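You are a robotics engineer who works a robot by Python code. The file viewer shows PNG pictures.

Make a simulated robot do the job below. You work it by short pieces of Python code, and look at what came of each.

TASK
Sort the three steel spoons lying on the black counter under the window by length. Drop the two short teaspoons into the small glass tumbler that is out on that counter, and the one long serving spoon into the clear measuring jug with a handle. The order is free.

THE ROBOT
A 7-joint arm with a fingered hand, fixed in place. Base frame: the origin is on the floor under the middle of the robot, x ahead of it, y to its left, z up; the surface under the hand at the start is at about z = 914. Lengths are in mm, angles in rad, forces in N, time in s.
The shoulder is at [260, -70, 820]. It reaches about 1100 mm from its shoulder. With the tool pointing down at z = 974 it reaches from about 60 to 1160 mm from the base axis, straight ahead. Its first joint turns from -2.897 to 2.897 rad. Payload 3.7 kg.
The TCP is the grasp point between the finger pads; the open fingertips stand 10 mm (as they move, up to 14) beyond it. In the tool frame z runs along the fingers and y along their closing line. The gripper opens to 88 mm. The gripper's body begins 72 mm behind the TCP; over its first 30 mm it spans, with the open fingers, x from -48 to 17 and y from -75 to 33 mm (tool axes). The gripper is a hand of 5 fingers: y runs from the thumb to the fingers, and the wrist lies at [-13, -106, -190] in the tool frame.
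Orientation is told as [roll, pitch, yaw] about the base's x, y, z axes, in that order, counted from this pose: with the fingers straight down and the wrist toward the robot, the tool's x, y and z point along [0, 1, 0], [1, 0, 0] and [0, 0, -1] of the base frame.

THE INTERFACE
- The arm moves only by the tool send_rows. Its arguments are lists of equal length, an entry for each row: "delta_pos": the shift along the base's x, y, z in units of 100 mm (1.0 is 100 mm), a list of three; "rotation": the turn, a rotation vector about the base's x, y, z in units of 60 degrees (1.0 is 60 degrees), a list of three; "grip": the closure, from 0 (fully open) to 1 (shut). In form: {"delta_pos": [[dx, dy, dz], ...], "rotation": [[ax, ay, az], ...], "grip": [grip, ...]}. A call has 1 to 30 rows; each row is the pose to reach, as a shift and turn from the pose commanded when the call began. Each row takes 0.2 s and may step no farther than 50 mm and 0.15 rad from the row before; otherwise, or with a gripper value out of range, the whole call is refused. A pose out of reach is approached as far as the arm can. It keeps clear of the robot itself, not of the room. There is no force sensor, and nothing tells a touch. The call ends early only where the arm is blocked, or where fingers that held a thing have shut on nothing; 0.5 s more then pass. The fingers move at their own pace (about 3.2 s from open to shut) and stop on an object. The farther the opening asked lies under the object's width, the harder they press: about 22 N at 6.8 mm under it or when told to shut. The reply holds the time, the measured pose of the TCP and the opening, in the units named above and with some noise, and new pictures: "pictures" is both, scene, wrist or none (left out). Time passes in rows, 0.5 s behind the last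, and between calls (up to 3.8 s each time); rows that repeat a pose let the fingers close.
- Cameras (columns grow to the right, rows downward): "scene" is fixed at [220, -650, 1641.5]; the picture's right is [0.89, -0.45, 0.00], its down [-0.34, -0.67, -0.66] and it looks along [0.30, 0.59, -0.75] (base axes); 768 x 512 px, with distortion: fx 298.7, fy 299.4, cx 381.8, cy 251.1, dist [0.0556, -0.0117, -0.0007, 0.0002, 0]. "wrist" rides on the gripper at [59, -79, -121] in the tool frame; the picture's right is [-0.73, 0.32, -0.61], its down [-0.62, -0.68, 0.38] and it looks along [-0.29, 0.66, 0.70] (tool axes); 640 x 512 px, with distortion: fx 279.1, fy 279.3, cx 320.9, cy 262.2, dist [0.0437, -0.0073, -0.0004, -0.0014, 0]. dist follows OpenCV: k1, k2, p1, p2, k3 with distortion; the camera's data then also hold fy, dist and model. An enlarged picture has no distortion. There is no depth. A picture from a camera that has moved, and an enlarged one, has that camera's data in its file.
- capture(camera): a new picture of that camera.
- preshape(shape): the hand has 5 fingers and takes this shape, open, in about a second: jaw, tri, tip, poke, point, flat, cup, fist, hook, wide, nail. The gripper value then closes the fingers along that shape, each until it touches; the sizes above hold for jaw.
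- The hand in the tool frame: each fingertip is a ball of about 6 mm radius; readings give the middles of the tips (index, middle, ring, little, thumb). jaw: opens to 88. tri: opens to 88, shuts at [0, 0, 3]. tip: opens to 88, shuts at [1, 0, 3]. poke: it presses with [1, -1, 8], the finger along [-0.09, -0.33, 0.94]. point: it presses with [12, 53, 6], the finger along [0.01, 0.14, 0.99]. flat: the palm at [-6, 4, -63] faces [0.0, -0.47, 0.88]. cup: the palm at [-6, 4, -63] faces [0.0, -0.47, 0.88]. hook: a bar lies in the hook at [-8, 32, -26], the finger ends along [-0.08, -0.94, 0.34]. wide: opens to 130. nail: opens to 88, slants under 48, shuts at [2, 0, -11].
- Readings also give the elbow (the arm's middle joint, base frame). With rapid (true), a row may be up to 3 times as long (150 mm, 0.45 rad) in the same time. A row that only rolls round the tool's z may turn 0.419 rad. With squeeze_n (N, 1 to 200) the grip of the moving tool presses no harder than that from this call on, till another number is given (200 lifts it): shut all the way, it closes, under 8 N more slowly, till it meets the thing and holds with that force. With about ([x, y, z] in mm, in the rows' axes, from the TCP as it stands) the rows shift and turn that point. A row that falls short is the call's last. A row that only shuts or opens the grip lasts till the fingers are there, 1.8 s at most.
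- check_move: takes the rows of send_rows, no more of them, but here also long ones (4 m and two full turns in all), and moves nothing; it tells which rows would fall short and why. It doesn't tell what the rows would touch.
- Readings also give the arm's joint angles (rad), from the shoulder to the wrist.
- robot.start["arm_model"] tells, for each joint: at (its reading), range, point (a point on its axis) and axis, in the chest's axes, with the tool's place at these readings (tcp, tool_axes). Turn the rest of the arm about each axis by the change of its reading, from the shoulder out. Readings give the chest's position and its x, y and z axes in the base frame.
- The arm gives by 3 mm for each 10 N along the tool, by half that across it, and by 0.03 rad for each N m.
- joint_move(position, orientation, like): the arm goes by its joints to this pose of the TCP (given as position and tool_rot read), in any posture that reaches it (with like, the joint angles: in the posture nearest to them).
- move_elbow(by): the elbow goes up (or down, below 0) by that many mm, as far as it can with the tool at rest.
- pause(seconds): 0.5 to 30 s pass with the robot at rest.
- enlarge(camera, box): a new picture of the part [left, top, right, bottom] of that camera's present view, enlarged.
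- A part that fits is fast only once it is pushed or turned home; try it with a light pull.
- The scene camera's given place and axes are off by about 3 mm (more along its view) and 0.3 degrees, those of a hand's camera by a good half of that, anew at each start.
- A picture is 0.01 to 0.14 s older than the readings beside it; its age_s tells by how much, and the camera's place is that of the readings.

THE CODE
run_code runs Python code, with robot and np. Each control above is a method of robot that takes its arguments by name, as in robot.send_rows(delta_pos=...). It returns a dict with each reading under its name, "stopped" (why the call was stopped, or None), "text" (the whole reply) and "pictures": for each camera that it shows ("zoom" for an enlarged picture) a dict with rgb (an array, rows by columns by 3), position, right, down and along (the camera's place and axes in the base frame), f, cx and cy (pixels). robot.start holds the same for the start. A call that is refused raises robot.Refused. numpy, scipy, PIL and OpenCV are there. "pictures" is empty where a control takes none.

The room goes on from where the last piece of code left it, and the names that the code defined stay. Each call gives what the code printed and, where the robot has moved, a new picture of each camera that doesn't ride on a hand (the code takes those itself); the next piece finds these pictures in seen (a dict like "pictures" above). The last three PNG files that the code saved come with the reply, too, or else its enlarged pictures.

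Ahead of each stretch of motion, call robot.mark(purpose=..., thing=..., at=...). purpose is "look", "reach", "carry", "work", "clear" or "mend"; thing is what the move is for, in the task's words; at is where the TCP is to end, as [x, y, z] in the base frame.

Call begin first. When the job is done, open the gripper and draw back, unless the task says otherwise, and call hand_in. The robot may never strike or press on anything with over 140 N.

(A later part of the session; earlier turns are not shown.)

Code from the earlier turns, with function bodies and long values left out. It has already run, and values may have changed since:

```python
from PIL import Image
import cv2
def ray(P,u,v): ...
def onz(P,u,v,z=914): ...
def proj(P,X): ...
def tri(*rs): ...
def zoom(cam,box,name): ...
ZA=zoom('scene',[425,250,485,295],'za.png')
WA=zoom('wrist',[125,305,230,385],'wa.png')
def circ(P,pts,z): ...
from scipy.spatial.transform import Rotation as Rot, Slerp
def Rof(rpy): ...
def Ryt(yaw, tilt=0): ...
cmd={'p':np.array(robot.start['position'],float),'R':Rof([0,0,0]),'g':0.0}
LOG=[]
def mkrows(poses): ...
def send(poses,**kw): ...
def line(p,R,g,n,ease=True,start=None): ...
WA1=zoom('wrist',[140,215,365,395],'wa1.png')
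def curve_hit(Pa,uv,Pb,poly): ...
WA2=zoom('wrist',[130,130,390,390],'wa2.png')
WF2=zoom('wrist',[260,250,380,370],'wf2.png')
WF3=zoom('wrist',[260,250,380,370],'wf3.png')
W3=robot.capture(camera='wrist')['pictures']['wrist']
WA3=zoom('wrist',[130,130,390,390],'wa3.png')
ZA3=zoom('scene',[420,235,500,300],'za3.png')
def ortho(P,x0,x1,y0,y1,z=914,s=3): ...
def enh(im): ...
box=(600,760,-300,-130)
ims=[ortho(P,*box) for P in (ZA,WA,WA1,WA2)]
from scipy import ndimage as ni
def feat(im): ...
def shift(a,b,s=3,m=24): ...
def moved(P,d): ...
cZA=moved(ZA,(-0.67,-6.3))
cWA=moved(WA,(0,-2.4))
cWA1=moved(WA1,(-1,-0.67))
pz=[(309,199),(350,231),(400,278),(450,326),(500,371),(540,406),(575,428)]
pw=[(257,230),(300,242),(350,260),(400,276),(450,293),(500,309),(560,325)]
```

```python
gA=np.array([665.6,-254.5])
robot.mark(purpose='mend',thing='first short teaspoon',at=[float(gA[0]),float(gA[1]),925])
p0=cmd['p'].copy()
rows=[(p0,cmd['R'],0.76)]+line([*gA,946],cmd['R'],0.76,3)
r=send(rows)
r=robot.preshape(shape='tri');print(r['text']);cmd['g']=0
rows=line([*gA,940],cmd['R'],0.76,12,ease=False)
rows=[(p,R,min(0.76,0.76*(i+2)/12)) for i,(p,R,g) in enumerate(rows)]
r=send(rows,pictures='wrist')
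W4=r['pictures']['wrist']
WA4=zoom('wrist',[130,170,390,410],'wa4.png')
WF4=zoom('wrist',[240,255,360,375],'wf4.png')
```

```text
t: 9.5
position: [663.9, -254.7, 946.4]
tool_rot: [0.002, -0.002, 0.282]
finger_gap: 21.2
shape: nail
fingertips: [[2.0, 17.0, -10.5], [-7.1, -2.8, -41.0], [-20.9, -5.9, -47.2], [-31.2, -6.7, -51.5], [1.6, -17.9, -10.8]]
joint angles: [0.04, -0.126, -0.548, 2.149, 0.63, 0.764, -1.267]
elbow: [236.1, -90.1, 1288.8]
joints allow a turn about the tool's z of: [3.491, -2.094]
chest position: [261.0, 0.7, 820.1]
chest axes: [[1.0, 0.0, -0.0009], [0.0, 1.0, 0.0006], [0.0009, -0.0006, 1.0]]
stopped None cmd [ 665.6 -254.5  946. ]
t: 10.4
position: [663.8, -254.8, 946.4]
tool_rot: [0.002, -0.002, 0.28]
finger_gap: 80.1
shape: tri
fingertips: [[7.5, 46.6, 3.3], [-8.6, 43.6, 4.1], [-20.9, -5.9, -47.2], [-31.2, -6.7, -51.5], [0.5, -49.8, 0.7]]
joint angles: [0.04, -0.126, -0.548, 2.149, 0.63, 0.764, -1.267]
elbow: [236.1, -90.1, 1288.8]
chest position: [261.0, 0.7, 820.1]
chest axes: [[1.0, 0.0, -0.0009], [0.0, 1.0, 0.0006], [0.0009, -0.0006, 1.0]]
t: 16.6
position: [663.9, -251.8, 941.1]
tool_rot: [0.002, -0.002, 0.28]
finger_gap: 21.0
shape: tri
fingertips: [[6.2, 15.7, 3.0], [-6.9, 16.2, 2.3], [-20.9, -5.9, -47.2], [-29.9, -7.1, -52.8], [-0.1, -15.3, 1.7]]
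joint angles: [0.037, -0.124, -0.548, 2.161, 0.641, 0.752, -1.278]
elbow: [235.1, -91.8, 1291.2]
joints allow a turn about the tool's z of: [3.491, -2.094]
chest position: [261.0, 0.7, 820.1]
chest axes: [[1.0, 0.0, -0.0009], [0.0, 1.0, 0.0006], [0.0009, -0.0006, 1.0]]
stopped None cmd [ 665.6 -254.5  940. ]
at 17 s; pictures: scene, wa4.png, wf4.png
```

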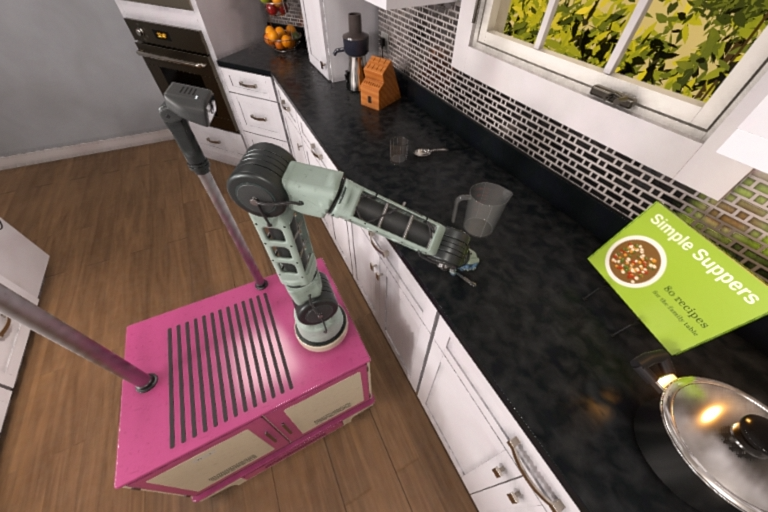

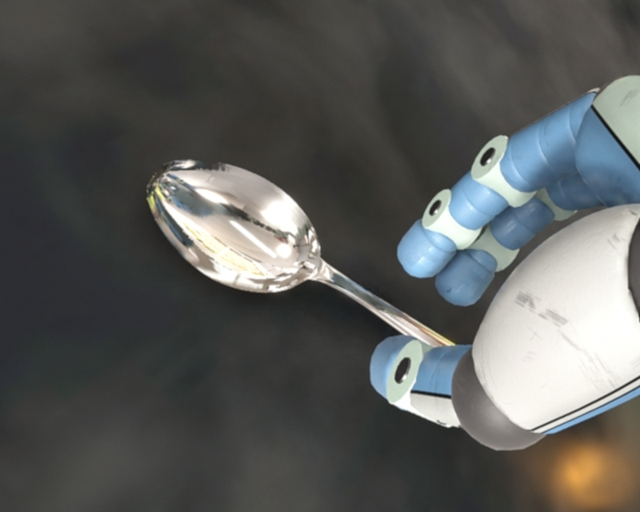

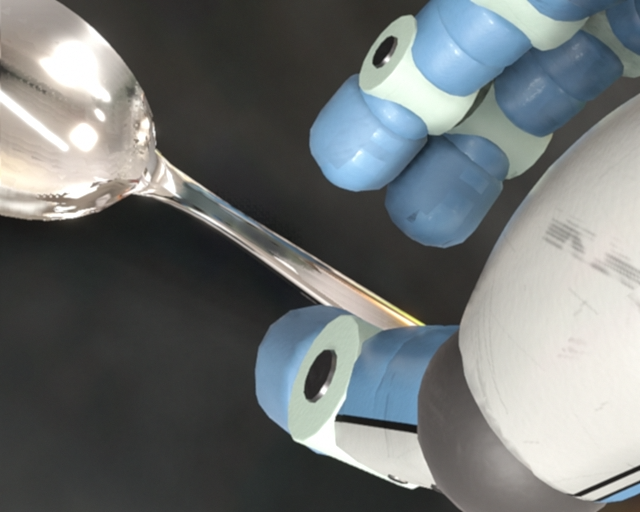

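```python
print(onz(WA4,160,170,927),onz(WF4,150,175,926),onz(WF4,220,215,925),onz(WF4,290,262,923),onz(WF4,360,310,920.5))
p=np.array(r['position']);R=Rof(r['tool_rot'])
for t in (r['fingertips'][0],r['fingertips'][1],r['fingertips'][4]): print(proj(WF4,p+R@np.array(t)))
def tcp_from_cam(P,R): return P['position']-R@np.array([59,-79,-121.])
print(tcp_from_cam(W4,R),p)
```

```text
[ 641.26 -186.14  927.  ] [ 657.57 -227.3   926.  ] [ 662.66 -237.53  925.  ] [ 668.03 -249.35  923.  ] [ 673.97 -262.35  920.5 ]
[[353.8  146.62]]
[[428.05 198.83]]
[[307.18 368.18]]
[ 665.19 -253.37  940.44] [ 663.9 -251.8  941.1]
at 17 s; pictures: none, as the robot has not moved
```

```python
gA=np.array([671,-254.5]);yawA=23.5
robot.mark(purpose='reach',thing='first short teaspoon',at=[671,-254.5,924])
rows=line([*gA,924],Ryt(yawA),0.76,3)
r=send(rows)
WF5=zoom('wrist',[240,255,360,375],'wf5.png')
```

```text
t: 17.8
position: [669.4, -253.3, 925.9]
tool_rot: [0.004, 0.0, 0.411]
finger_gap: 21.2
shape: tri
fingertips: [[6.7, 16.8, 3.0], [-6.9, 16.2, 2.3], [-21.1, -6.7, -46.9], [-29.9, -7.1, -52.8], [-0.3, -17.4, 2.9]]
joint angles: [0.026, -0.063, -0.592, 2.15, 0.726, 0.826, -1.478]
elbow: [267.0, -92.6, 1287.6]
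joints allow a turn about the tool's z of: [0.698, -2.094]
chest position: [261.0, 0.7, 820.1]
chest axes: [[1.0, 0.0, -0.0009], [0.0, 1.0, 0.0006], [0.0009, -0.0006, 1.0]]
stopped None cmd [ 671.  -254.5  924. ]
at 18 s; pictures: scene, wf5.png
```

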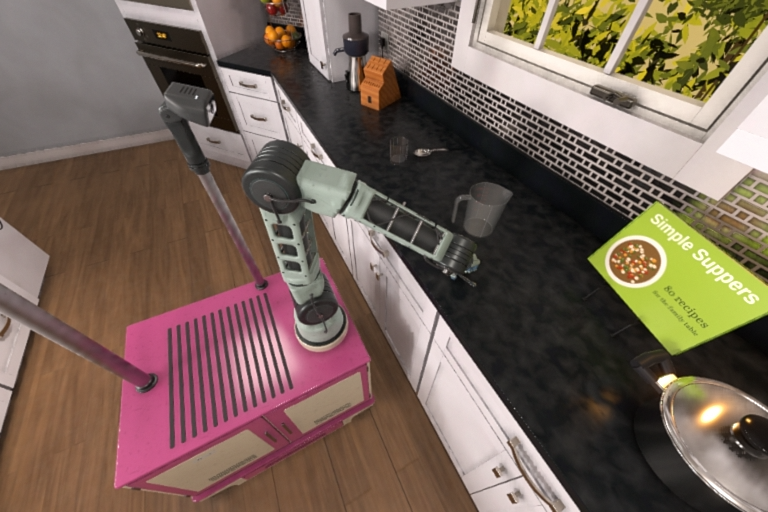

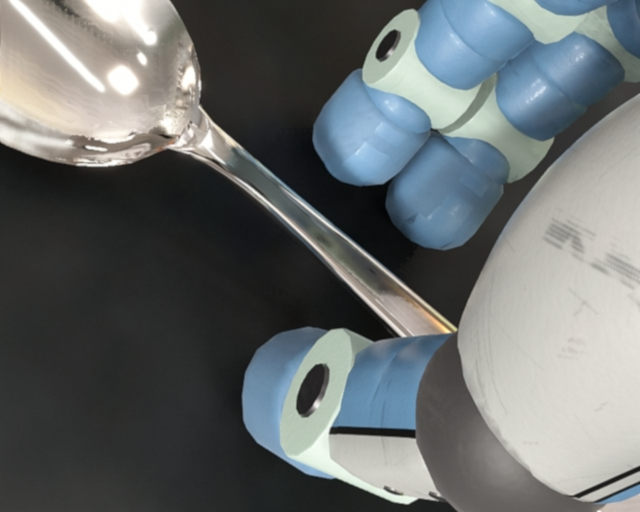

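```python
p1=cmd['p']+[0,0,-1.0]
r=send([(p1,cmd['R'],0.8),(p1,cmd['R'],1.0)],squeeze_n=9)
WF6=zoom('wrist',[240,255,360,375],'wf6.png')
if r['finger_gap']>2.5:
    robot.mark(purpose='carry',thing='first short teaspoon',at=[815,372,1020])
    r=send([(p1+[0,0,h],cmd['R'],1.0) for h in (6,14,24,38,55)],pictures='wrist')
    WA7=zoom('wrist',[130,170,390,410],'wa7.png')
```

```text
t: 19.6
position: [669.0, -252.8, 923.3]
tool_rot: [0.004, 0.0, 0.411]
finger_gap: 0.1
shape: tri
fingertips: [[6.2, 4.1, 3.0], [-8.2, 2.6, 1.5], [-21.0, -5.4, -49.4], [-30.1, -6.2, -55.9], [-0.2, -1.2, 0.4]]
joint angles: [0.026, -0.061, -0.592, 2.152, 0.73, 0.824, -1.48]
elbow: [267.0, -92.6, 1287.6]
joints allow a turn about the tool's z of: [0.698, -2.094]
chest position: [261.0, 0.7, 820.1]
chest axes: [[1.0, 0.0, -0.0009], [0.0, 1.0, 0.0006], [0.0009, -0.0006, 1.0]]
stopped None cmd [ 671.  -254.5  923. ]
at 20 s; pictures: scene, wf6.png
```

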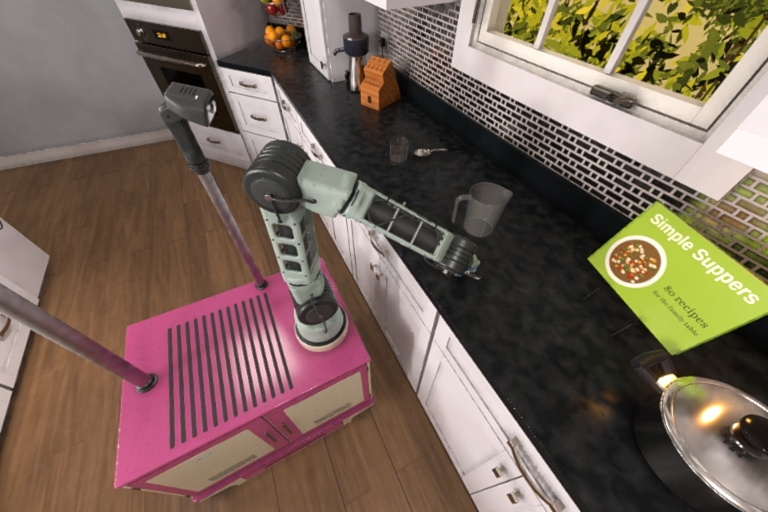

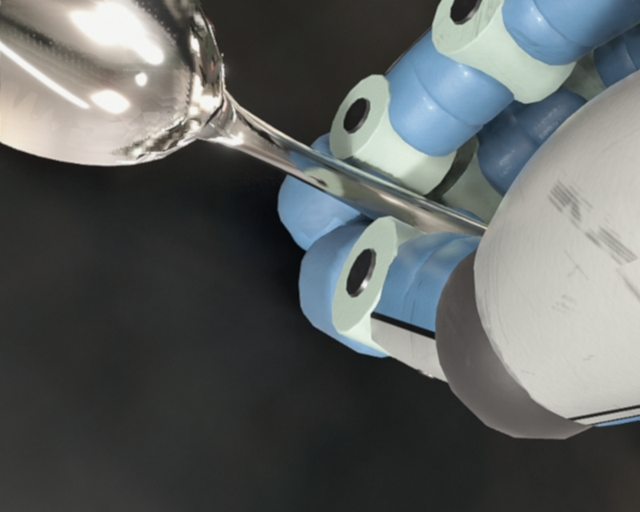

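```python
WA6=zoom('wrist',[130,170,390,410],'wa6.png')
WG6=zoom('wrist',[275,270,355,340],'wg6.png')
ZA6=zoom('scene',[435,240,505,295],'za6.png')
R=Rof(r['tool_rot']);p=tcp_from_cam(WG6,R);print(p)
for t in (r['fingertips'][0],r['fingertips'][1],r['fingertips'][4]): print(proj(WG6,p+R@np.array(t)))
def in_tool(P,u,v,y=0):
    o,d=ray(P,u,v);p=tcp_from_cam(P,R);o=R.T@(o-p);d=R.T@d
    return o+d*(y-o[1])/d[1]
for uv in [(222,118),(300,163),(380,198),(470,230)]: print(in_tool(WF6,*uv))
for uv in [(195,135),(260,188),(330,250),(420,328)]: print('before',in_tool(WF5,*uv))
```

```text
[ 670.5  -253.08  924.56]
[[231.88 253.64]]
[[374.76 371.  ]]
[[289.67 349.1 ]]
[27.5   0.   -4.69]
[17.11  0.   -7.28]
[  7.7    0.   -11.76]
[ -1.82   0.   -17.89]
before [27.68  0.    1.79]
before [16.89  0.    2.35]
before [3.98 0.   3.91]
before [-13.6    0.     5.72]
at 20 s; pictures: wa6.png, wg6.png, za6.png
```

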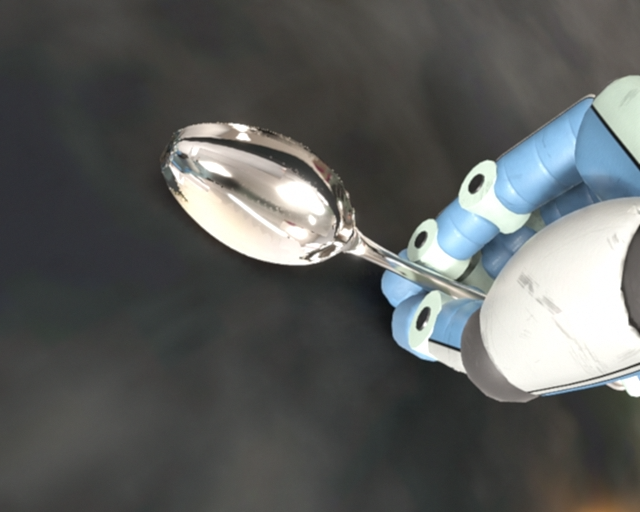

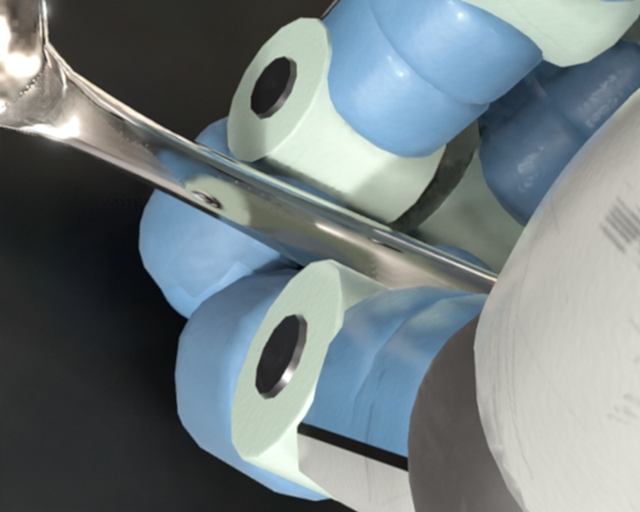

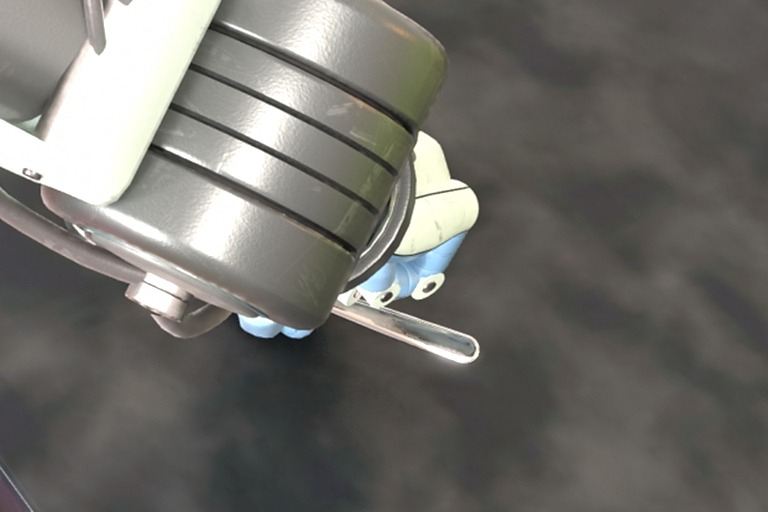

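```python
robot.mark(purpose='carry',thing='first short teaspoon',at=[815,372,1020])
r=send([(p1+[0,0,h],cmd['R'],1.0) for h in (5,12,20,28)],pictures='wrist')
WA7=zoom('wrist',[130,170,390,410],'wa7.png')
ZA7=zoom('scene',[435,235,505,290],'za7.png')
```

```text
t: 20.9
position: [671.1, -253.0, 952.5]
tool_rot: [0.004, 0.0, 0.411]
finger_gap: 0.1
shape: tri
fingertips: [[6.2, 4.1, 3.0], [-8.2, 2.6, 1.5], [-20.9, -4.0, -55.2], [-31.1, -5.1, -59.1], [-0.2, -1.2, 0.4]]
joint angles: [0.026, -0.089, -0.576, 2.103, 0.668, 0.866, -1.398]
elbow: [251.8, -94.5, 1286.6]
joints allow a turn about the tool's z of: [3.665, -2.094]
chest position: [261.0, 0.7, 820.1]
chest axes: [[1.0, 0.0, -0.0009], [0.0, 1.0, 0.0006], [0.0009, -0.0006, 1.0]]
stopped None cmd [ 671.  -254.5  951. ]
at 21 s; pictures: scene, wa7.png, za7.png
```

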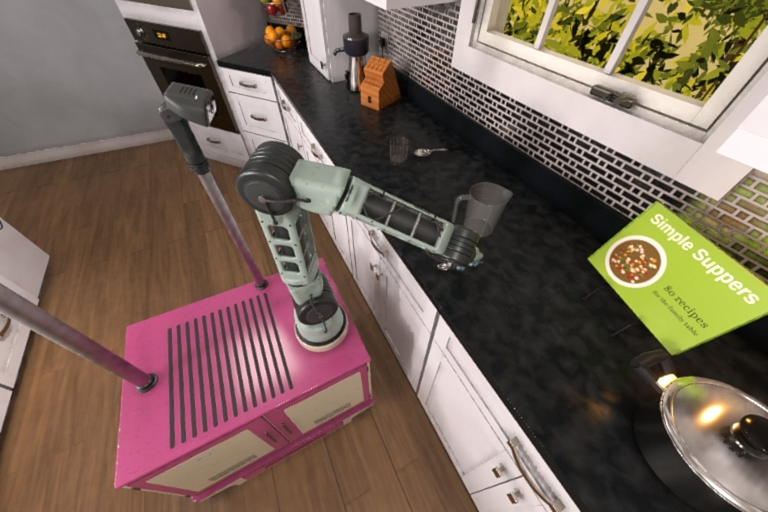

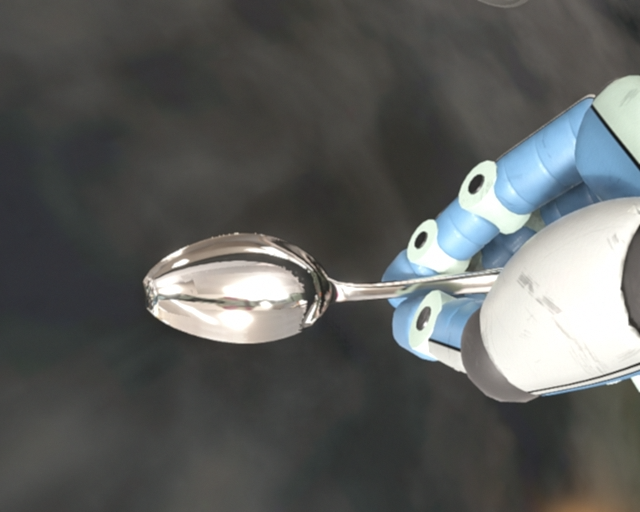

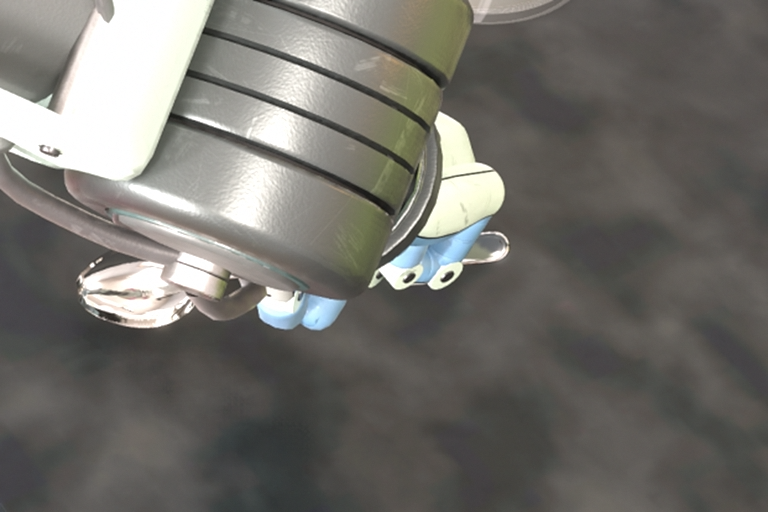

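```python
cZA7=moved(ZA7,(-0.67,-6.3))
print('tip',tri(ray(WA7,144,293),ray(cZA7,78,293)))
print('neck',tri(ray(WA7,336,291),ray(cZA7,196,290)))
R=Rof(r['tool_rot'])
print(in_tool(WA7,460,284,2))
print([onz(WA7,336,291,z) for z in (935,940,945,950)])
print([onz(cZA7,508,244,z) for z in (980,990,1000,1010)])
# handle widths from the first wrist enlargement
g=WA['rgb'].astype(float).mean(2)
for u in range(290,570,25):
    col=np.where(g[200:370,u]>150)[0]+200
    a=onz(cWA,u,col.min()-.5,919);b=onz(cWA,u,col.max()+.5,919);m=(a+b)/2
    print(round(float(np.linalg.norm(m[:2]-[643,-183.8])),1),round(float(abs((a-b)[:2]@[0.959,0.283])),1))
ZT=zoom('scene',[448,255,478,275],'zt.png')
```

```text
tip (array([ 623.29, -212.27,  934.57]), [0.5404590225080731, 0.540459022507917])
neck (array([ 653.87, -234.54,  945.76]), [1.7898885115159537, 1.7898885115157954])
[  2.33   2.   -15.2 ]
[array([ 662.8 , -234.95,  935.  ]), array([ 659.64, -234.76,  940.  ]), array([ 656.47, -234.57,  945.  ]), array([ 653.31, -234.39,  950.  ])]
[array([ 726.87, -283.42,  980.  ]), array([ 719.22, -288.86,  990.  ]), array([ 711.56, -294.31, 1000.  ]), array([ 703.91, -299.76, 1010.  ])]
54.3 4.0
61.1 4.3
68.0 4.8
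75.0 5.4
82.1 6.2
89.2 6.7
96.5 7.5
103.8 8.4
111.3 8.7
118.7 8.7
126.2 8.8
133.7 8.3
at 21 s; pictures: zt.png
```

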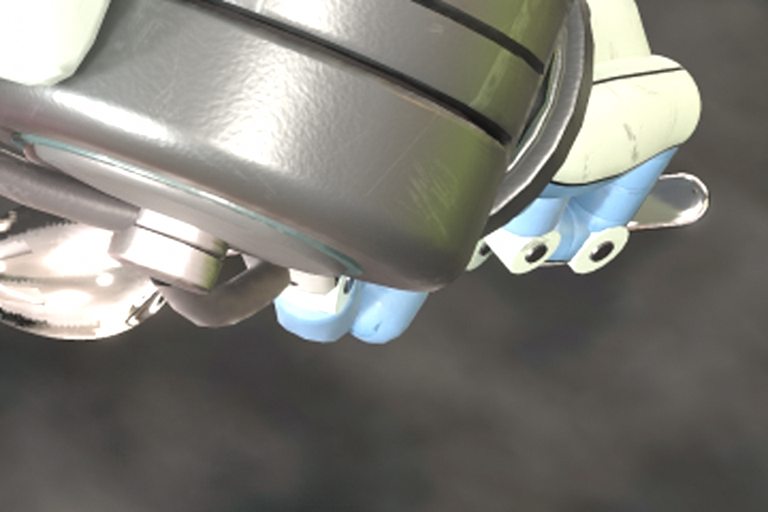

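```python
robot.mark(purpose='mend',thing='first short teaspoon',at=[671,-254.5,924])
pd=np.array([671,-254.5,923.5])
rows=line(pd,cmd['R'],1.0,4)+[(pd,cmd['R'],0.68)]
rows+=line([675,-258,948],cmd['R'],0.68,3,start=(pd,cmd['R']))
r=send(rows,pictures='wrist')
WA8=zoom('wrist',[130,190,430,430],'wa8.png')
ZA8=zoom('scene',[430,238,500,293],'za8.png')
```

```text
t: 23.6
position: [672.5, -257.3, 947.9]
tool_rot: [0.004, -0.002, 0.41]
finger_gap: 27.7
shape: tri
fingertips: [[6.7, 19.9, 2.9], [-7.2, 19.9, 3.5], [-20.8, -6.3, -47.1], [-31.5, -7.2, -51.8], [0.7, -20.6, 2.7]]
joint angles: [0.031, -0.077, -0.581, 2.1, 0.682, 0.867, -1.415]
elbow: [253.9, -95.1, 1287.4]
joints allow a turn about the tool's z of: [3.665, -2.094]
chest position: [261.0, 0.7, 820.1]
chest axes: [[1.0, 0.0, -0.0009], [0.0, 1.0, 0.0006], [0.0009, -0.0006, 1.0]]
stopped None cmd [ 675. -258.  948.]
at 24 s; pictures: scene, wa8.png, za8.png
```

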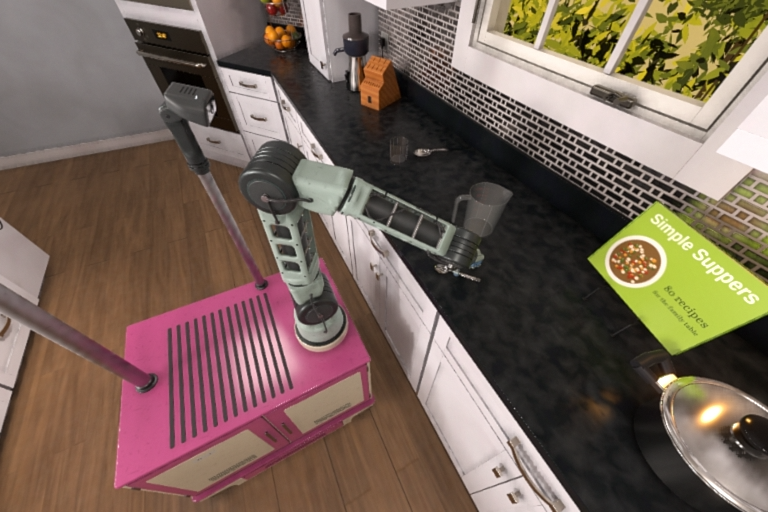

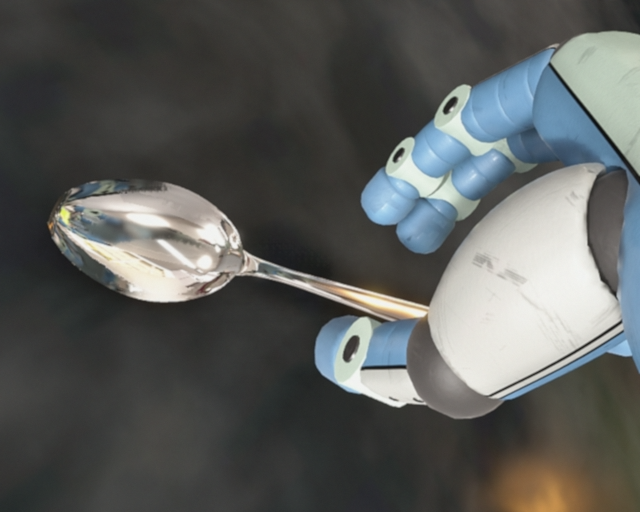

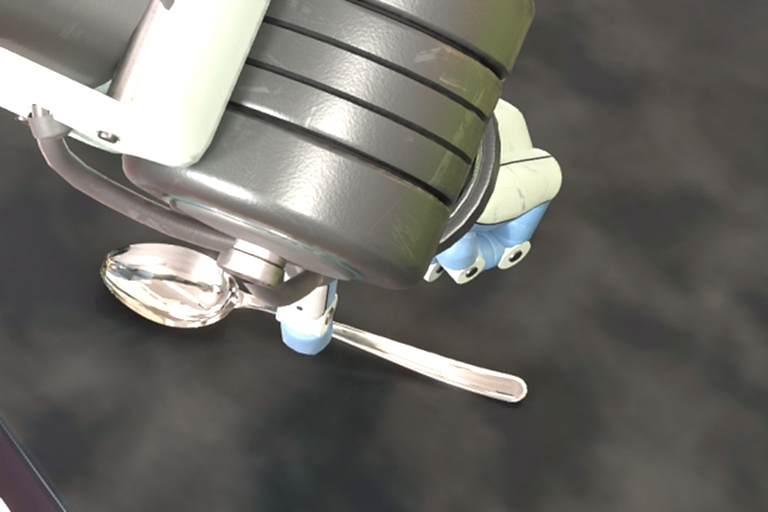

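```python
cZA8=moved(ZA8,(-0.67,-6.3))
box=(600,760,-330,-160)
print(shift(ortho(WA8,*box),ortho(cZA8,*box)))
tipA=tri(ray(WA8,49,217),ray(cZA8,101,267));print('tip',tipA);tipA=tipA[0]
print('neck',tri(ray(WA8,244,263),ray(cZA8,238,299)))
endA=onz(cZA8,526,391,916);print('end',endA,np.linalg.norm(endA-tipA))
pz=[(238,299),(270,305),(340,332),(380,346),(420,361),(460,375),(510,388)]
for uv in [(270,269),(300,280),(340,293),(380,305),(420,315)]:
    X=curve_hit(WA8,uv,cZA8,pz)[0];print(X,np.linalg.norm((X-tipA)[:2]))
for uv,z in zip(pz[2:],(921,919,917,916,915.5)):
    X=onz(cZA8,*uv,z);print(X,np.linalg.norm((X-tipA)[:2]))
ZT=zoom('scene',[452,266,482,286],'zt.png')
```

```text
(array([-0.67,  0.67]), 0.17)
tip (array([ 622.14, -204.21,  925.23]), [0.3805449191978524, 0.38054491919767425])
neck (array([ 653.75, -236.3 ,  927.33]), [0.7188077422232638, 0.7188077422232125])
end [ 720.38 -302.2   916.  ] 139.0609078649478
[ 660.67 -241.49  925.89] 53.6129535778271
[ 666.99 -248.67  925.06] 63.15266484650445
[ 678.07 -259.01  921.38] 78.29962342324468
[ 690.08 -270.29  918.19] 94.77936055243826
[ 705.86 -283.24  912.42] 115.12490360034768
[ 678.33 -258.8   921.  ] 78.34583334898613
[ 687.72 -268.17  919.  ] 91.60141445444674
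[ 696.83 -277.82  917.  ] 104.86984240860768
[ 705.5  -287.62  916.  ] 117.92209224587188
[ 716.9  -298.72  915.5 ] 133.833987071339
at 24 s; pictures: zt.png
```

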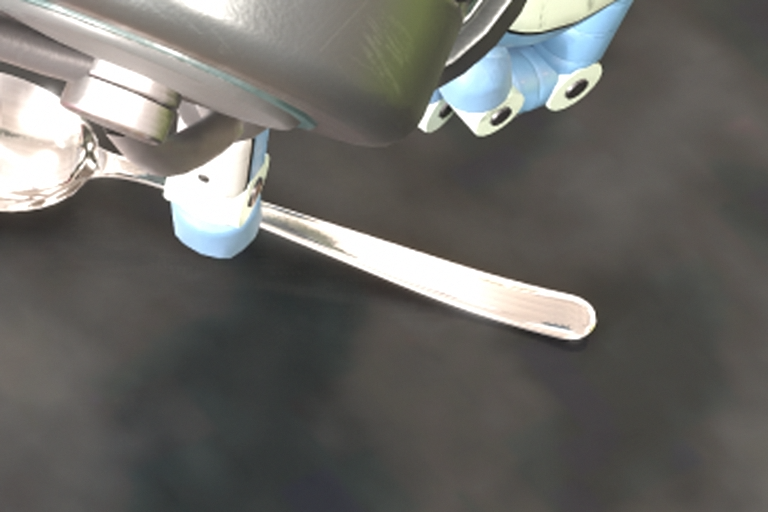

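```python
gA=np.array([698.8,-278.5]);yawA=45.0
robot.mark(purpose='reach',thing='first short teaspoon',at=[698.8,-278.5,909])
r=robot.preshape(shape='nail');cmd['g']=0
ph=np.array([*gA,932.])
rows=line(ph,Ryt(yawA),0.78,9)+line([*gA,909],Ryt(yawA),0.78,4,start=(ph,Ryt(yawA)))
r=send(rows,squeeze_n=200)
WF9=zoom('wrist',[260,250,380,370],'wf9.png')
ZT=zoom('scene',[455,262,491,286],'zt.png')
```

```text
t: 27.4
position: [697.4, -277.3, 909.3]
tool_rot: [0.002, -0.002, 0.785]
finger_gap: 20.0
shape: nail
fingertips: [[1.7, 15.9, -10.9], [-7.5, -3.0, -40.0], [-21.6, -6.1, -46.0], [-31.5, -7.2, -51.8], [2.0, -16.5, -12.1]]
joint angles: [0.099, 0.141, -0.62, 1.997, 0.822, 1.14, -1.901]
elbow: [357.1, -104.3, 1278.1]
joints allow a turn about the tool's z of: [0.873, -1.745]
chest position: [261.1, 0.7, 820.1]
chest axes: [[1.0, 0.0, -0.001], [0.0, 1.0, 0.0007], [0.001, -0.0007, 1.0]]
stopped None cmd [ 698.8 -278.5  909. ]
at 27 s; pictures: scene, wf9.png, zt.png
```

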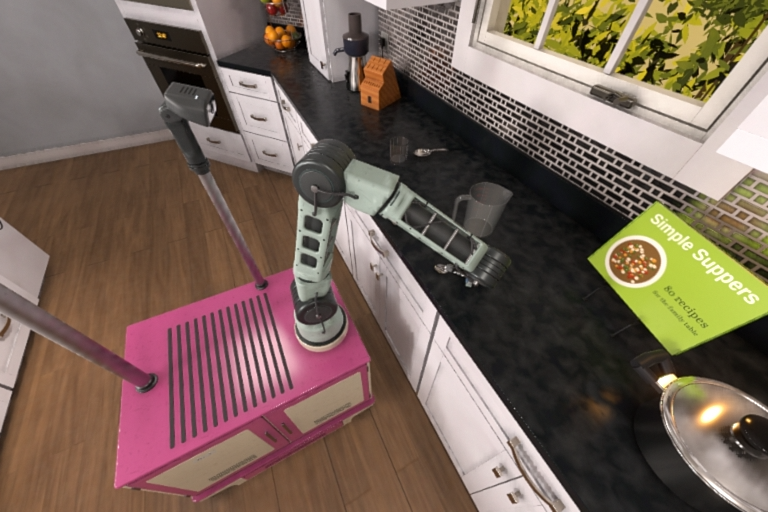

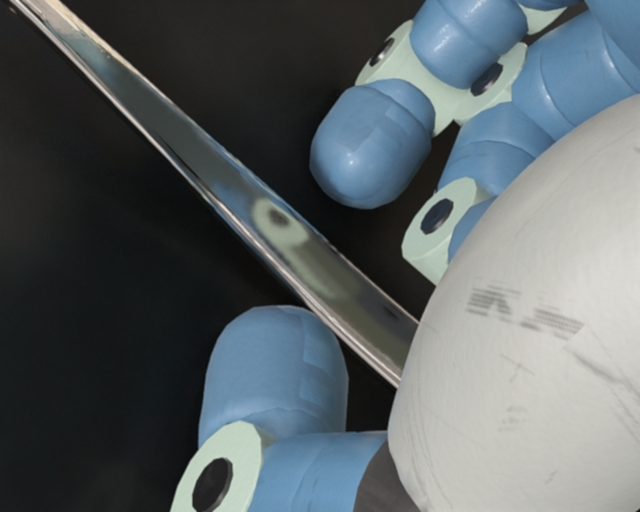

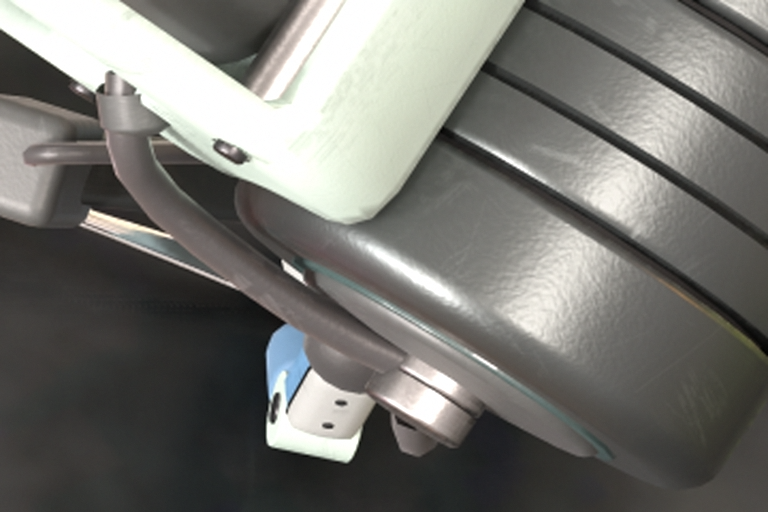

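```python
p1=np.array([*gA,907.0])
r=send([(p1,cmd['R'],0.78),(p1,cmd['R'],1.0)],squeeze_n=5)
WF10=zoom('wrist',[260,250,380,370],'wf10.png')
WA10=zoom('wrist',[110,120,390,390],'wa10.png')
```

```text
t: 29.2
position: [698.2, -276.4, 907.9]
tool_rot: [0.002, -0.002, 0.785]
finger_gap: 6.1
shape: nail
fingertips: [[3.3, 7.5, -12.1], [-7.2, -2.8, -44.9], [-21.4, -5.7, -50.2], [-29.7, -7.0, -55.9], [1.8, -10.4, -12.2]]
joint angles: [0.101, 0.143, -0.62, 1.998, 0.826, 1.138, -1.904]
elbow: [357.1, -104.3, 1278.1]
joints allow a turn about the tool's z of: [0.873, -1.745]
chest position: [261.1, 0.7, 820.1]
chest axes: [[1.0, 0.0, -0.0009], [0.0, 1.0, 0.0006], [0.0009, -0.0006, 1.0]]
stopped None cmd [ 698.8 -278.5  907. ]
at 29 s; pictures: scene, wf10.png, wa10.png
```

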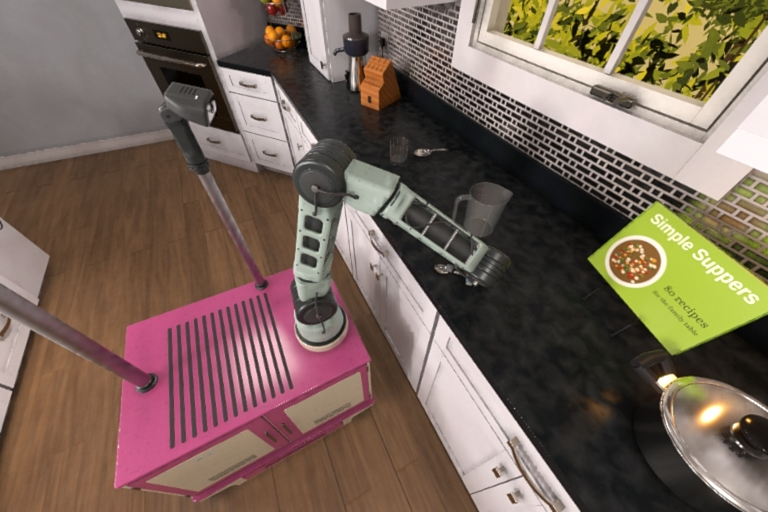

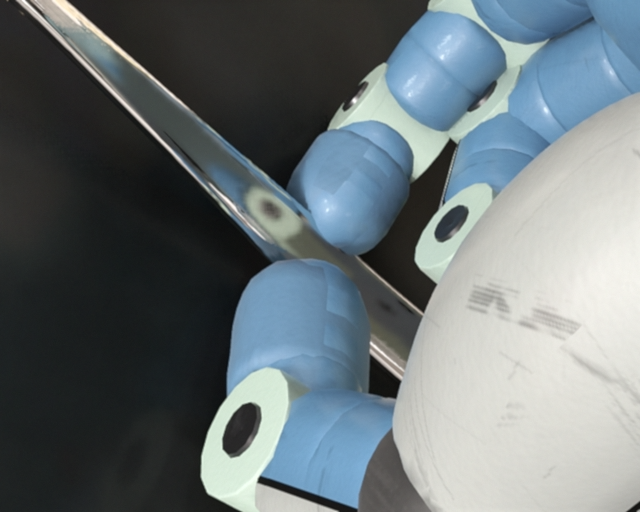

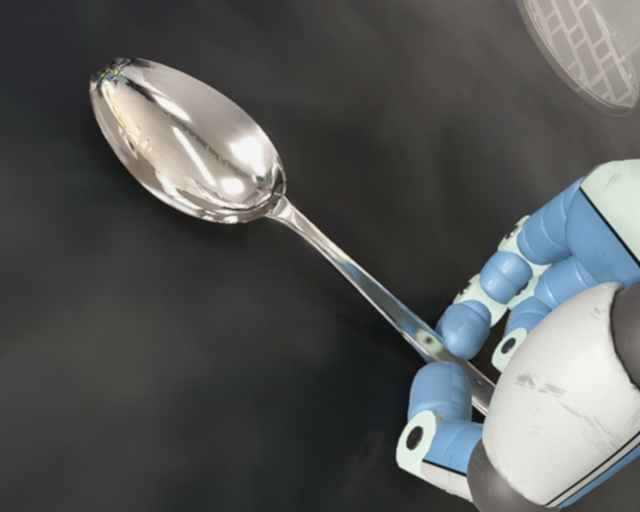

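```python
robot.mark(purpose='carry',thing='first short teaspoon',at=[815,372,1030])
r=send([(p1+[0,0,h],cmd['R'],1.0) for h in (6,14,22,30,38)])
WA11=zoom('wrist',[110,120,390,390],'wa11.png')
ZA11=zoom('scene',[430,238,500,293],'za11.png')
```

```text
t: 30.7
position: [697.4, -277.5, 945.5]
tool_rot: [0.002, -0.002, 0.785]
finger_gap: 0.1
shape: nail
fingertips: [[4.0, 4.0, -11.4], [-6.9, -2.2, -48.3], [-20.7, -5.4, -54.1], [-31.2, -4.9, -57.6], [1.7, -6.6, -12.7]]
joint angles: [0.093, 0.105, -0.616, 1.941, 0.775, 1.185, -1.822]
elbow: [340.2, -102.9, 1280.0]
joints allow a turn about the tool's z of: [1.047, -1.745]
chest position: [261.1, 0.7, 820.1]
chest axes: [[1.0, 0.0, -0.001], [0.0, 1.0, 0.0007], [0.001, -0.0007, 1.0]]
stopped None cmd [ 698.8 -278.5  945. ]
at 31 s; pictures: scene, wa11.png, za11.png
```

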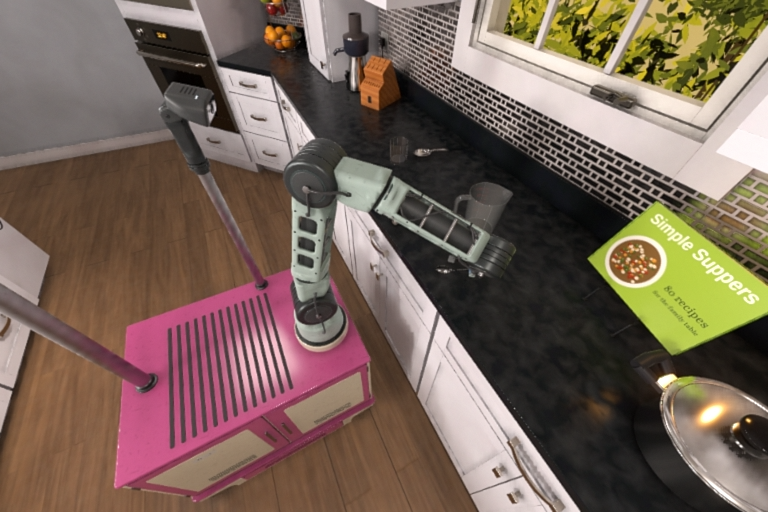

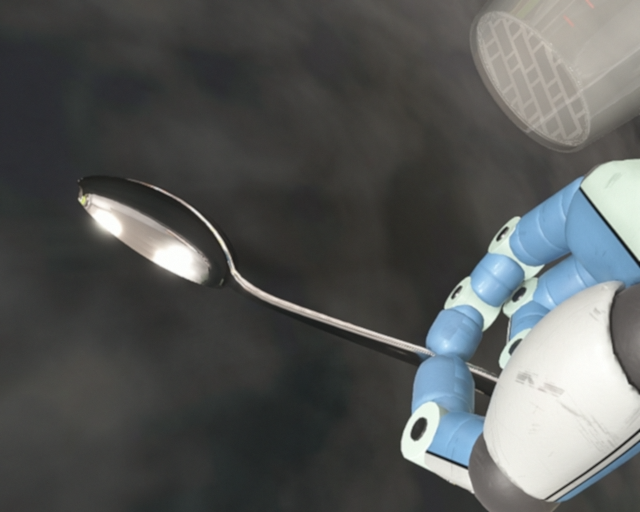

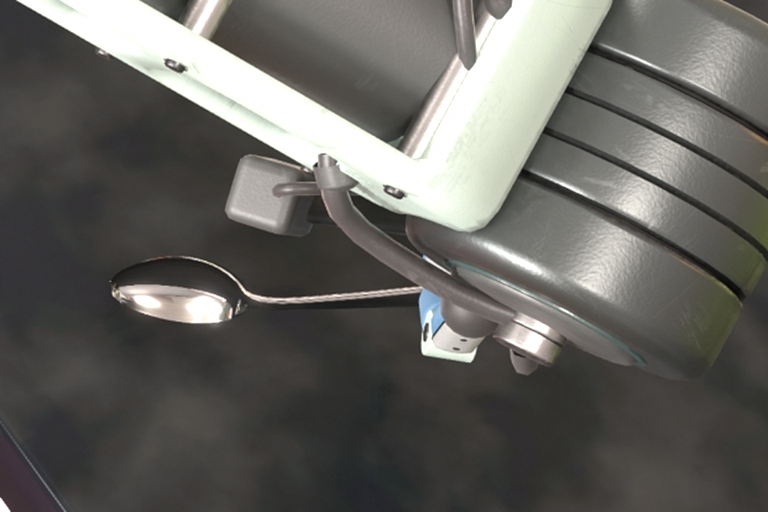

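```python
c=moved(ZA11,(-0.67,-6.3))
R=Rof(r['tool_rot']);p=tcp_from_cam(WA11,R)
for n,a,b in [('tip',(78,190),(110,288)),('neck',(235,275),(247,298))]:
    X,e=tri(ray(WA11,*a),ray(c,*b));print(n,X,e,R.T@(X-p))
for uv in [(300,310),(360,331),(420,350)]:
    X,e=curve_hit(WA11,uv,c,[(247,296),(275,301),(340,298),(420,290),(480,284)]);print('top edge',X,e,R.T@(X-p))
WG=zoom('wrist',[290,285,360,341],'wg.png')
for t in (r['fingertips'][0],r['fingertips'][4]): print(proj(WG,p+R@np.array(t)))
```

```text
tip [ 620.38 -211.95  923.73] [0.1104441924903312, 0.11044419249031678] [100.59  -7.79  21.09]
neck [ 650.   -242.15  936.34] [0.45018696276602527, 0.4501869627659178] [58.31 -8.16  8.4 ]
top edge [ 661.53 -254.83  943.07] 0.060830488956545706 [41.2  -8.95  1.64]
top edge [ 675.12 -263.3   946.58] 0.05119556398787395 [25.61 -5.31 -1.9 ]
top edge [ 688.24 -272.09  951.96] 0.06772929011847997 [10.14 -2.24 -7.31]
[[291.2  135.29]]
[[274.   302.26]]
at 31 s; pictures: wg.png
```

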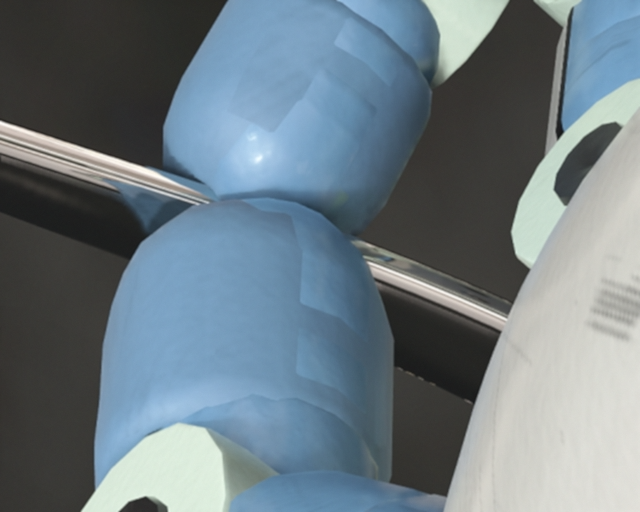

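```python
pin=np.array([3,-1,-6.])
def hgt(phi,L=80.5,a=22.5,b=14): s,c=np.sin(np.radians(phi)),np.cos(np.radians(phi));return L*s+np.hypot(a*s,b*c)
def bowl_dir(yaw): return np.array([-np.sin(np.radians(yaw)),np.cos(np.radians(yaw)),0])
P0=cmd['p']+cmd['R']@pin;phi0=16
B0=P0+80.5*np.cos(np.radians(phi0))*bowl_dir(45)
rows=[];n=15
for i in range(1,n+1):
    t=i/n;s=t*t*(3-2*t);tilt=74*s;phi=phi0+tilt;yaw=45+20*s*s
    P=B0-80.5*np.cos(np.radians(phi))*bowl_dir(yaw);P[2]=P0[2]+hgt(phi)-hgt(phi0)+2*s+18*t**6
    Rr=Ryt(yaw,tilt);rows.append((P-Rr@pin,Rr,1.0))
print(rows[-1][0]);ck=robot.check_move(**mkrows(rows));print(ck['text'])
```

```text
[ 647.65 -224.25 1038.22]
every row is in reach
fingertips at the last pose, as now bent (base frame): [[638.0, -214.0, 1038.0], [606.0, -206.0, 1059.0], [603.0, -208.0, 1074.0], [602.0, -207.0, 1085.0], [633.0, -224.0, 1040.0]]
at 31 s; pictures: scene
```

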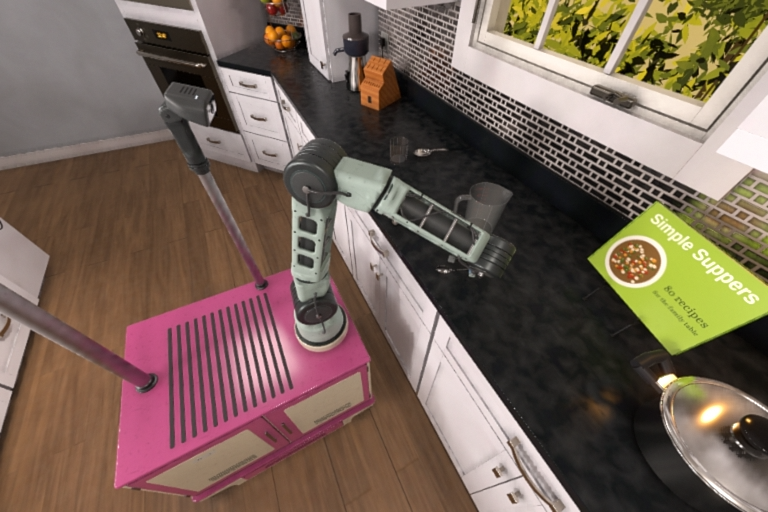

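```python
AM=robot.start['arm_model'];CH=np.array([261,0.7,820.1])
def fk(q):
    T=np.eye(4);pts=[];axs=[]
    for i in range(7):
        a=np.array(AM['axis'][i]);a=a/np.linalg.norm(a);c=np.array(AM['point'][i])
        pts.append(T[:3,:3]@c+T[:3,3]+CH);axs.append(T[:3,:3]@a)
        M=np.eye(4);M[:3,:3]=Rot.from_rotvec(a*(q[i]-AM['at'][i])).as_matrix();M[:3,3]=c-M[:3,:3]@c;T=T@M
    return T[:3,:3]@AM['tcp']+T[:3,3]+CH,T[:3,:3]@np.array(AM['tool_axes']).T,np.array(pts),np.array(axs)
def ik(q,p,R):
    q=np.array(q,float)
    for _ in range(60):
        pp,RR,pts,axs=fk(q);e=np.r_[(p-pp)/300,Rot.from_matrix(R@RR.T).as_rotvec()]
        if np.linalg.norm(e)<1e-4:break
        J=np.vstack([np.cross(axs,pp-pts).T/300,axs.T]);q+=0.5*J.T@np.linalg.solve(J@J.T+1e-4*np.eye(6),e)
    return q
def simpath(rows,q=None,every=2):
    q=LOG[-1]['joint angles'] if q is None else q
    for i,(p,R,g) in enumerate(rows):
        q=ik(q,p,R)
        if i%every==0 or i==len(rows)-1:
            f=fk(q);print(i,p.round(),q.round(2),'elb',f[2][3].round(),'wr',f[2][5].round())
    return q
q=simpath(rows)
for yw in (120,140):
    Rr=Ryt(yw,74);print(yw);simpath(line(np.array([815,376,1140])-Rr@pin,Rr,1,20,start=rows[-1]),q,4)
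```

```text
0 [ 699. -278.  946.] [ 0.09  0.1  -0.62  1.94  0.78  1.17 -1.83] elb [ 340. -100. 1281.] wr [ 630. -360. 1136.]
2 [ 697. -276.  957.] [ 0.07  0.03 -0.6   1.99  0.76  1.06 -1.87] elb [ 309.  -96. 1286.] wr [ 613. -342. 1146.]
4 [ 693. -270.  974.] [ 0.04 -0.08 -0.57  2.06  0.75  0.88 -1.95] elb [ 257.  -91. 1288.] wr [ 583. -312. 1157.]
6 [ 686. -260.  992.] [ 0.   -0.21 -0.54  2.17  0.78  0.67 -2.13] elb [ 197.  -90. 1284.] wr [ 546. -279. 1158.]
8 [ 675. -246. 1008.] [-0.11 -0.34 -0.58  2.28  0.92  0.48 -2.45] elb [ 139. -105. 1271.] wr [ 506. -253. 1144.]
10 [ 663. -234. 1019.] [-0.36 -0.51 -0.72  2.38  1.12  0.3  -2.85] elb [  81. -165. 1242.] wr [ 471. -242. 1122.]
12 [ 652. -227. 1027.] [-0.62 -0.73 -0.83  2.45  1.21  0.1  -3.14] elb [  42. -262. 1187.] wr [ 449. -242. 1103.]
14 [ 648. -224. 1038.] [-0.67 -0.8  -0.84  2.46  1.19  0.06 -3.19] elb [  32. -289. 1165.] wr [ 441. -245. 1103.]
120
0 [ 649. -220. 1039.] [-0.68 -0.8  -0.83  2.46  1.2   0.06 -3.19] elb [  34. -291. 1165.] wr [ 442. -242. 1103.]
4 [ 675. -130. 1054.] [-0.88 -0.78 -0.77  2.44  1.24 -0.03 -3.16] elb [  87. -325. 1172.] wr [ 473. -181. 1119.]
8 [ 721.   33. 1082.] [-1.38 -0.7  -0.83  2.33  1.18 -0.16 -3.05] elb [ 236. -349. 1195.] wr [ 539.  -68. 1146.]
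12 [ 772.  210. 1112.] [-1.93 -0.53 -1.14  2.06  1.12 -0.04 -3.  ] elb [ 373. -264. 1231.] wr [ 625.   62. 1177.]
16 [ 810.  343. 1135.] [-2.49 -0.4  -1.65  1.76  1.08  0.21 -2.94] elb [ 433. -149. 1248.] wr [ 697.  168. 1199.]
19 [ 820.  380. 1141.] [-2.68 -0.41 -1.83  1.66  1.02  0.27 -2.87] elb [ 452. -118. 1245.] wr [ 718.  199. 1206.]
140
0 [ 649. -220. 1039.] [-0.68 -0.8  -0.83  2.46  1.2   0.07 -3.19] elb [  34. -290. 1166.] wr [ 442. -242. 1103.]
4 [ 674. -130. 1054.] [-0.83 -0.75 -0.78  2.43  1.23  0.1  -3.17] elb [  82. -308. 1182.] wr [ 476. -192. 1119.]
8 [ 720.   33. 1082.] [-1.25 -0.62 -0.86  2.3   1.29  0.16 -3.21] elb [ 211. -316. 1216.] wr [ 555.  -93. 1146.]
12 [ 770.  211. 1112.] [-1.79 -0.33 -1.28  2.    1.33  0.53 -3.21] elb [ 329. -197. 1266.] wr [ 665.   32. 1177.]
16 [ 808.  345. 1135.] [-2.61 -0.42 -1.88  1.65  1.05  0.66 -3.  ] elb [ 454. -138. 1241.] wr [ 758.  143. 1199.]
19 [ 818.  382. 1141.] [-2.77 -0.49 -1.96  1.52  0.94  0.7  -2.92] elb [ 491. -117. 1226.] wr [ 785.  176. 1206.]
at 31 s; pictures: none, as the robot has not moved
```

```python
rows=[];n=17
for i in range(1,n+1):
    t=i/n;s=t*t*(3-2*t);tilt=70*s;phi=phi0+tilt;yaw=45-40*s
    P=B0-80.5*np.cos(np.radians(phi))*bowl_dir(yaw);P[2]=P0[2]+hgt(phi)-hgt(phi0)+2*s+18*t**6
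    Rr=Ryt(yaw,tilt);rows.append((P-Rr@pin,Rr,1.0))
q=simpath(rows)
for yw in (60,80):
    Rr=Ryt(yw,70);print(yw);rr=line(np.array([815,376,1140])-Rr@pin,Rr,1,20,start=rows[-1]);rr+=line(np.array([815,376,1030])-Rr@pin,Rr,1,4,start=rr[-1]);simpath(rr,q,4)
print(robot.check_move(**mkrows(rows))['text'])
```

```text
0 [ 698. -279.  946.] [ 0.09  0.1  -0.62  1.94  0.78  1.17 -1.83] elb [ 340. -100. 1281.] wr [ 630. -361. 1136.]
2 [ 694. -280.  954.] [ 0.07  0.04 -0.61  1.99  0.76  1.05 -1.81] elb [ 310.  -96. 1286.] wr [ 611. -346. 1144.]
4 [ 686. -281.  967.] [ 0.05 -0.08 -0.58  2.07  0.7   0.83 -1.76] elb [ 257.  -91. 1288.] wr [ 580. -316. 1154.]
6 [ 675. -278.  983.] [ 0.06 -0.21 -0.47  2.17  0.56  0.55 -1.62] elb [ 198.  -84. 1284.] wr [ 547. -270. 1159.]
8 [ 663. -271.  998.] [ 0.26 -0.3  -0.19  2.27  0.3   0.3  -1.35] elb [ 161.  -51. 1278.] wr [ 524. -214. 1155.]
10 [ 653. -260. 1010.] [ 0.71 -0.38  0.27  2.35  0.09  0.13 -1.08] elb [ 164.   29. 1268.] wr [ 513. -158. 1142.]
12 [ 647. -248. 1019.] [ 1.11 -0.52  0.63  2.41  0.07  0.03 -0.98] elb [ 191.  124. 1242.] wr [ 514. -111. 1125.]
14 [ 644. -238. 1027.] [ 1.3  -0.65  0.79  2.43  0.1  -0.01 -0.95] elb [ 218.  189. 1210.] wr [ 519.  -81. 1112.]
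16 [ 643. -235. 1038.] [ 1.34 -0.7   0.82  2.42  0.1  -0.01 -0.94] elb [ 227.  211. 1195.] wr [ 523.  -70. 1114.]
60
0 [ 645. -230. 1038.] [ 1.33 -0.71  0.82  2.41  0.1  -0.   -0.94] elb [ 224.  212. 1194.] wr [ 523.  -67. 1115.]
4 [ 671. -140. 1054.] [ 1.19 -0.77  0.86  2.36  0.13  0.09 -0.91] elb [ 178.  226. 1175.] wr [ 527.    5. 1130.]
8 [ 719.   24. 1081.] [ 1.07 -0.79  1.01  2.18  0.18  0.21 -0.87] elb [ 139.  226. 1163.] wr [ 543.  127. 1158.]
12 [ 771.  202. 1112.] [ 1.11 -0.74  1.25  1.9   0.22  0.27 -0.86] elb [ 159.  222. 1174.] wr [ 574.  252. 1188.]
16 [ 810.  337. 1134.] [ 1.26 -0.69  1.51  1.63  0.23  0.3  -0.88] elb [ 210.  224. 1182.] wr [ 607.  344. 1211.]
20 [ 821.  374. 1124.] [ 1.32 -0.69  1.61  1.58  0.25  0.28 -0.89] elb [ 226.  231. 1179.] wr [ 618.  369. 1200.]
23 [ 821.  374. 1031.] [ 1.32 -0.76  1.67  1.74  0.29  0.1  -0.85] elb [ 220.  257. 1154.] wr [ 618.  369. 1108.]
80
0 [ 645. -230. 1038.] [ 1.33 -0.7   0.82  2.41  0.1  -0.   -0.94] elb [ 223.  211. 1194.] wr [ 522.  -67. 1115.]
4 [ 671. -139. 1054.] [ 1.13 -0.73  0.82  2.38  0.11  0.05 -0.94] elb [ 164.  205. 1188.] wr [ 520.   -3. 1130.]
8 [ 719.   25. 1081.] [ 0.92 -0.67  0.94  2.23  0.13  0.09 -0.94] elb [ 122.  167. 1201.] wr [ 530.  101. 1158.]
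12 [ 771.  204. 1112.] [ 0.91 -0.49  1.22  1.99  0.1   0.07 -0.98] elb [ 164.  119. 1238.] wr [ 568.  203. 1188.]
16 [ 811.  339. 1134.] [ 1.24 -0.32  1.74  1.74  0.04  0.07 -1.07] elb [ 248.   92. 1260.] wr [ 616.  280. 1211.]
20 [ 822.  376. 1124.] [ 1.45 -0.3   2.01  1.69  0.04  0.04 -1.11] elb [ 279.   91. 1261.] wr [ 632.  302. 1200.]
23 [ 822.  376. 1031.] [ 1.52 -0.36  2.09  1.85  0.06 -0.17 -1.08] elb [ 286.  119. 1249.] wr [ 632.  302. 1108.]
every row is in reach
fingertips at the last pose, as now bent (base frame): [[645.0, -221.0, 1038.0], [636.0, -191.0, 1061.0], [633.0, -190.0, 1076.0], [633.0, -190.0, 1087.0], [634.0, -222.0, 1040.0]]
at 31 s; pictures: scene
```

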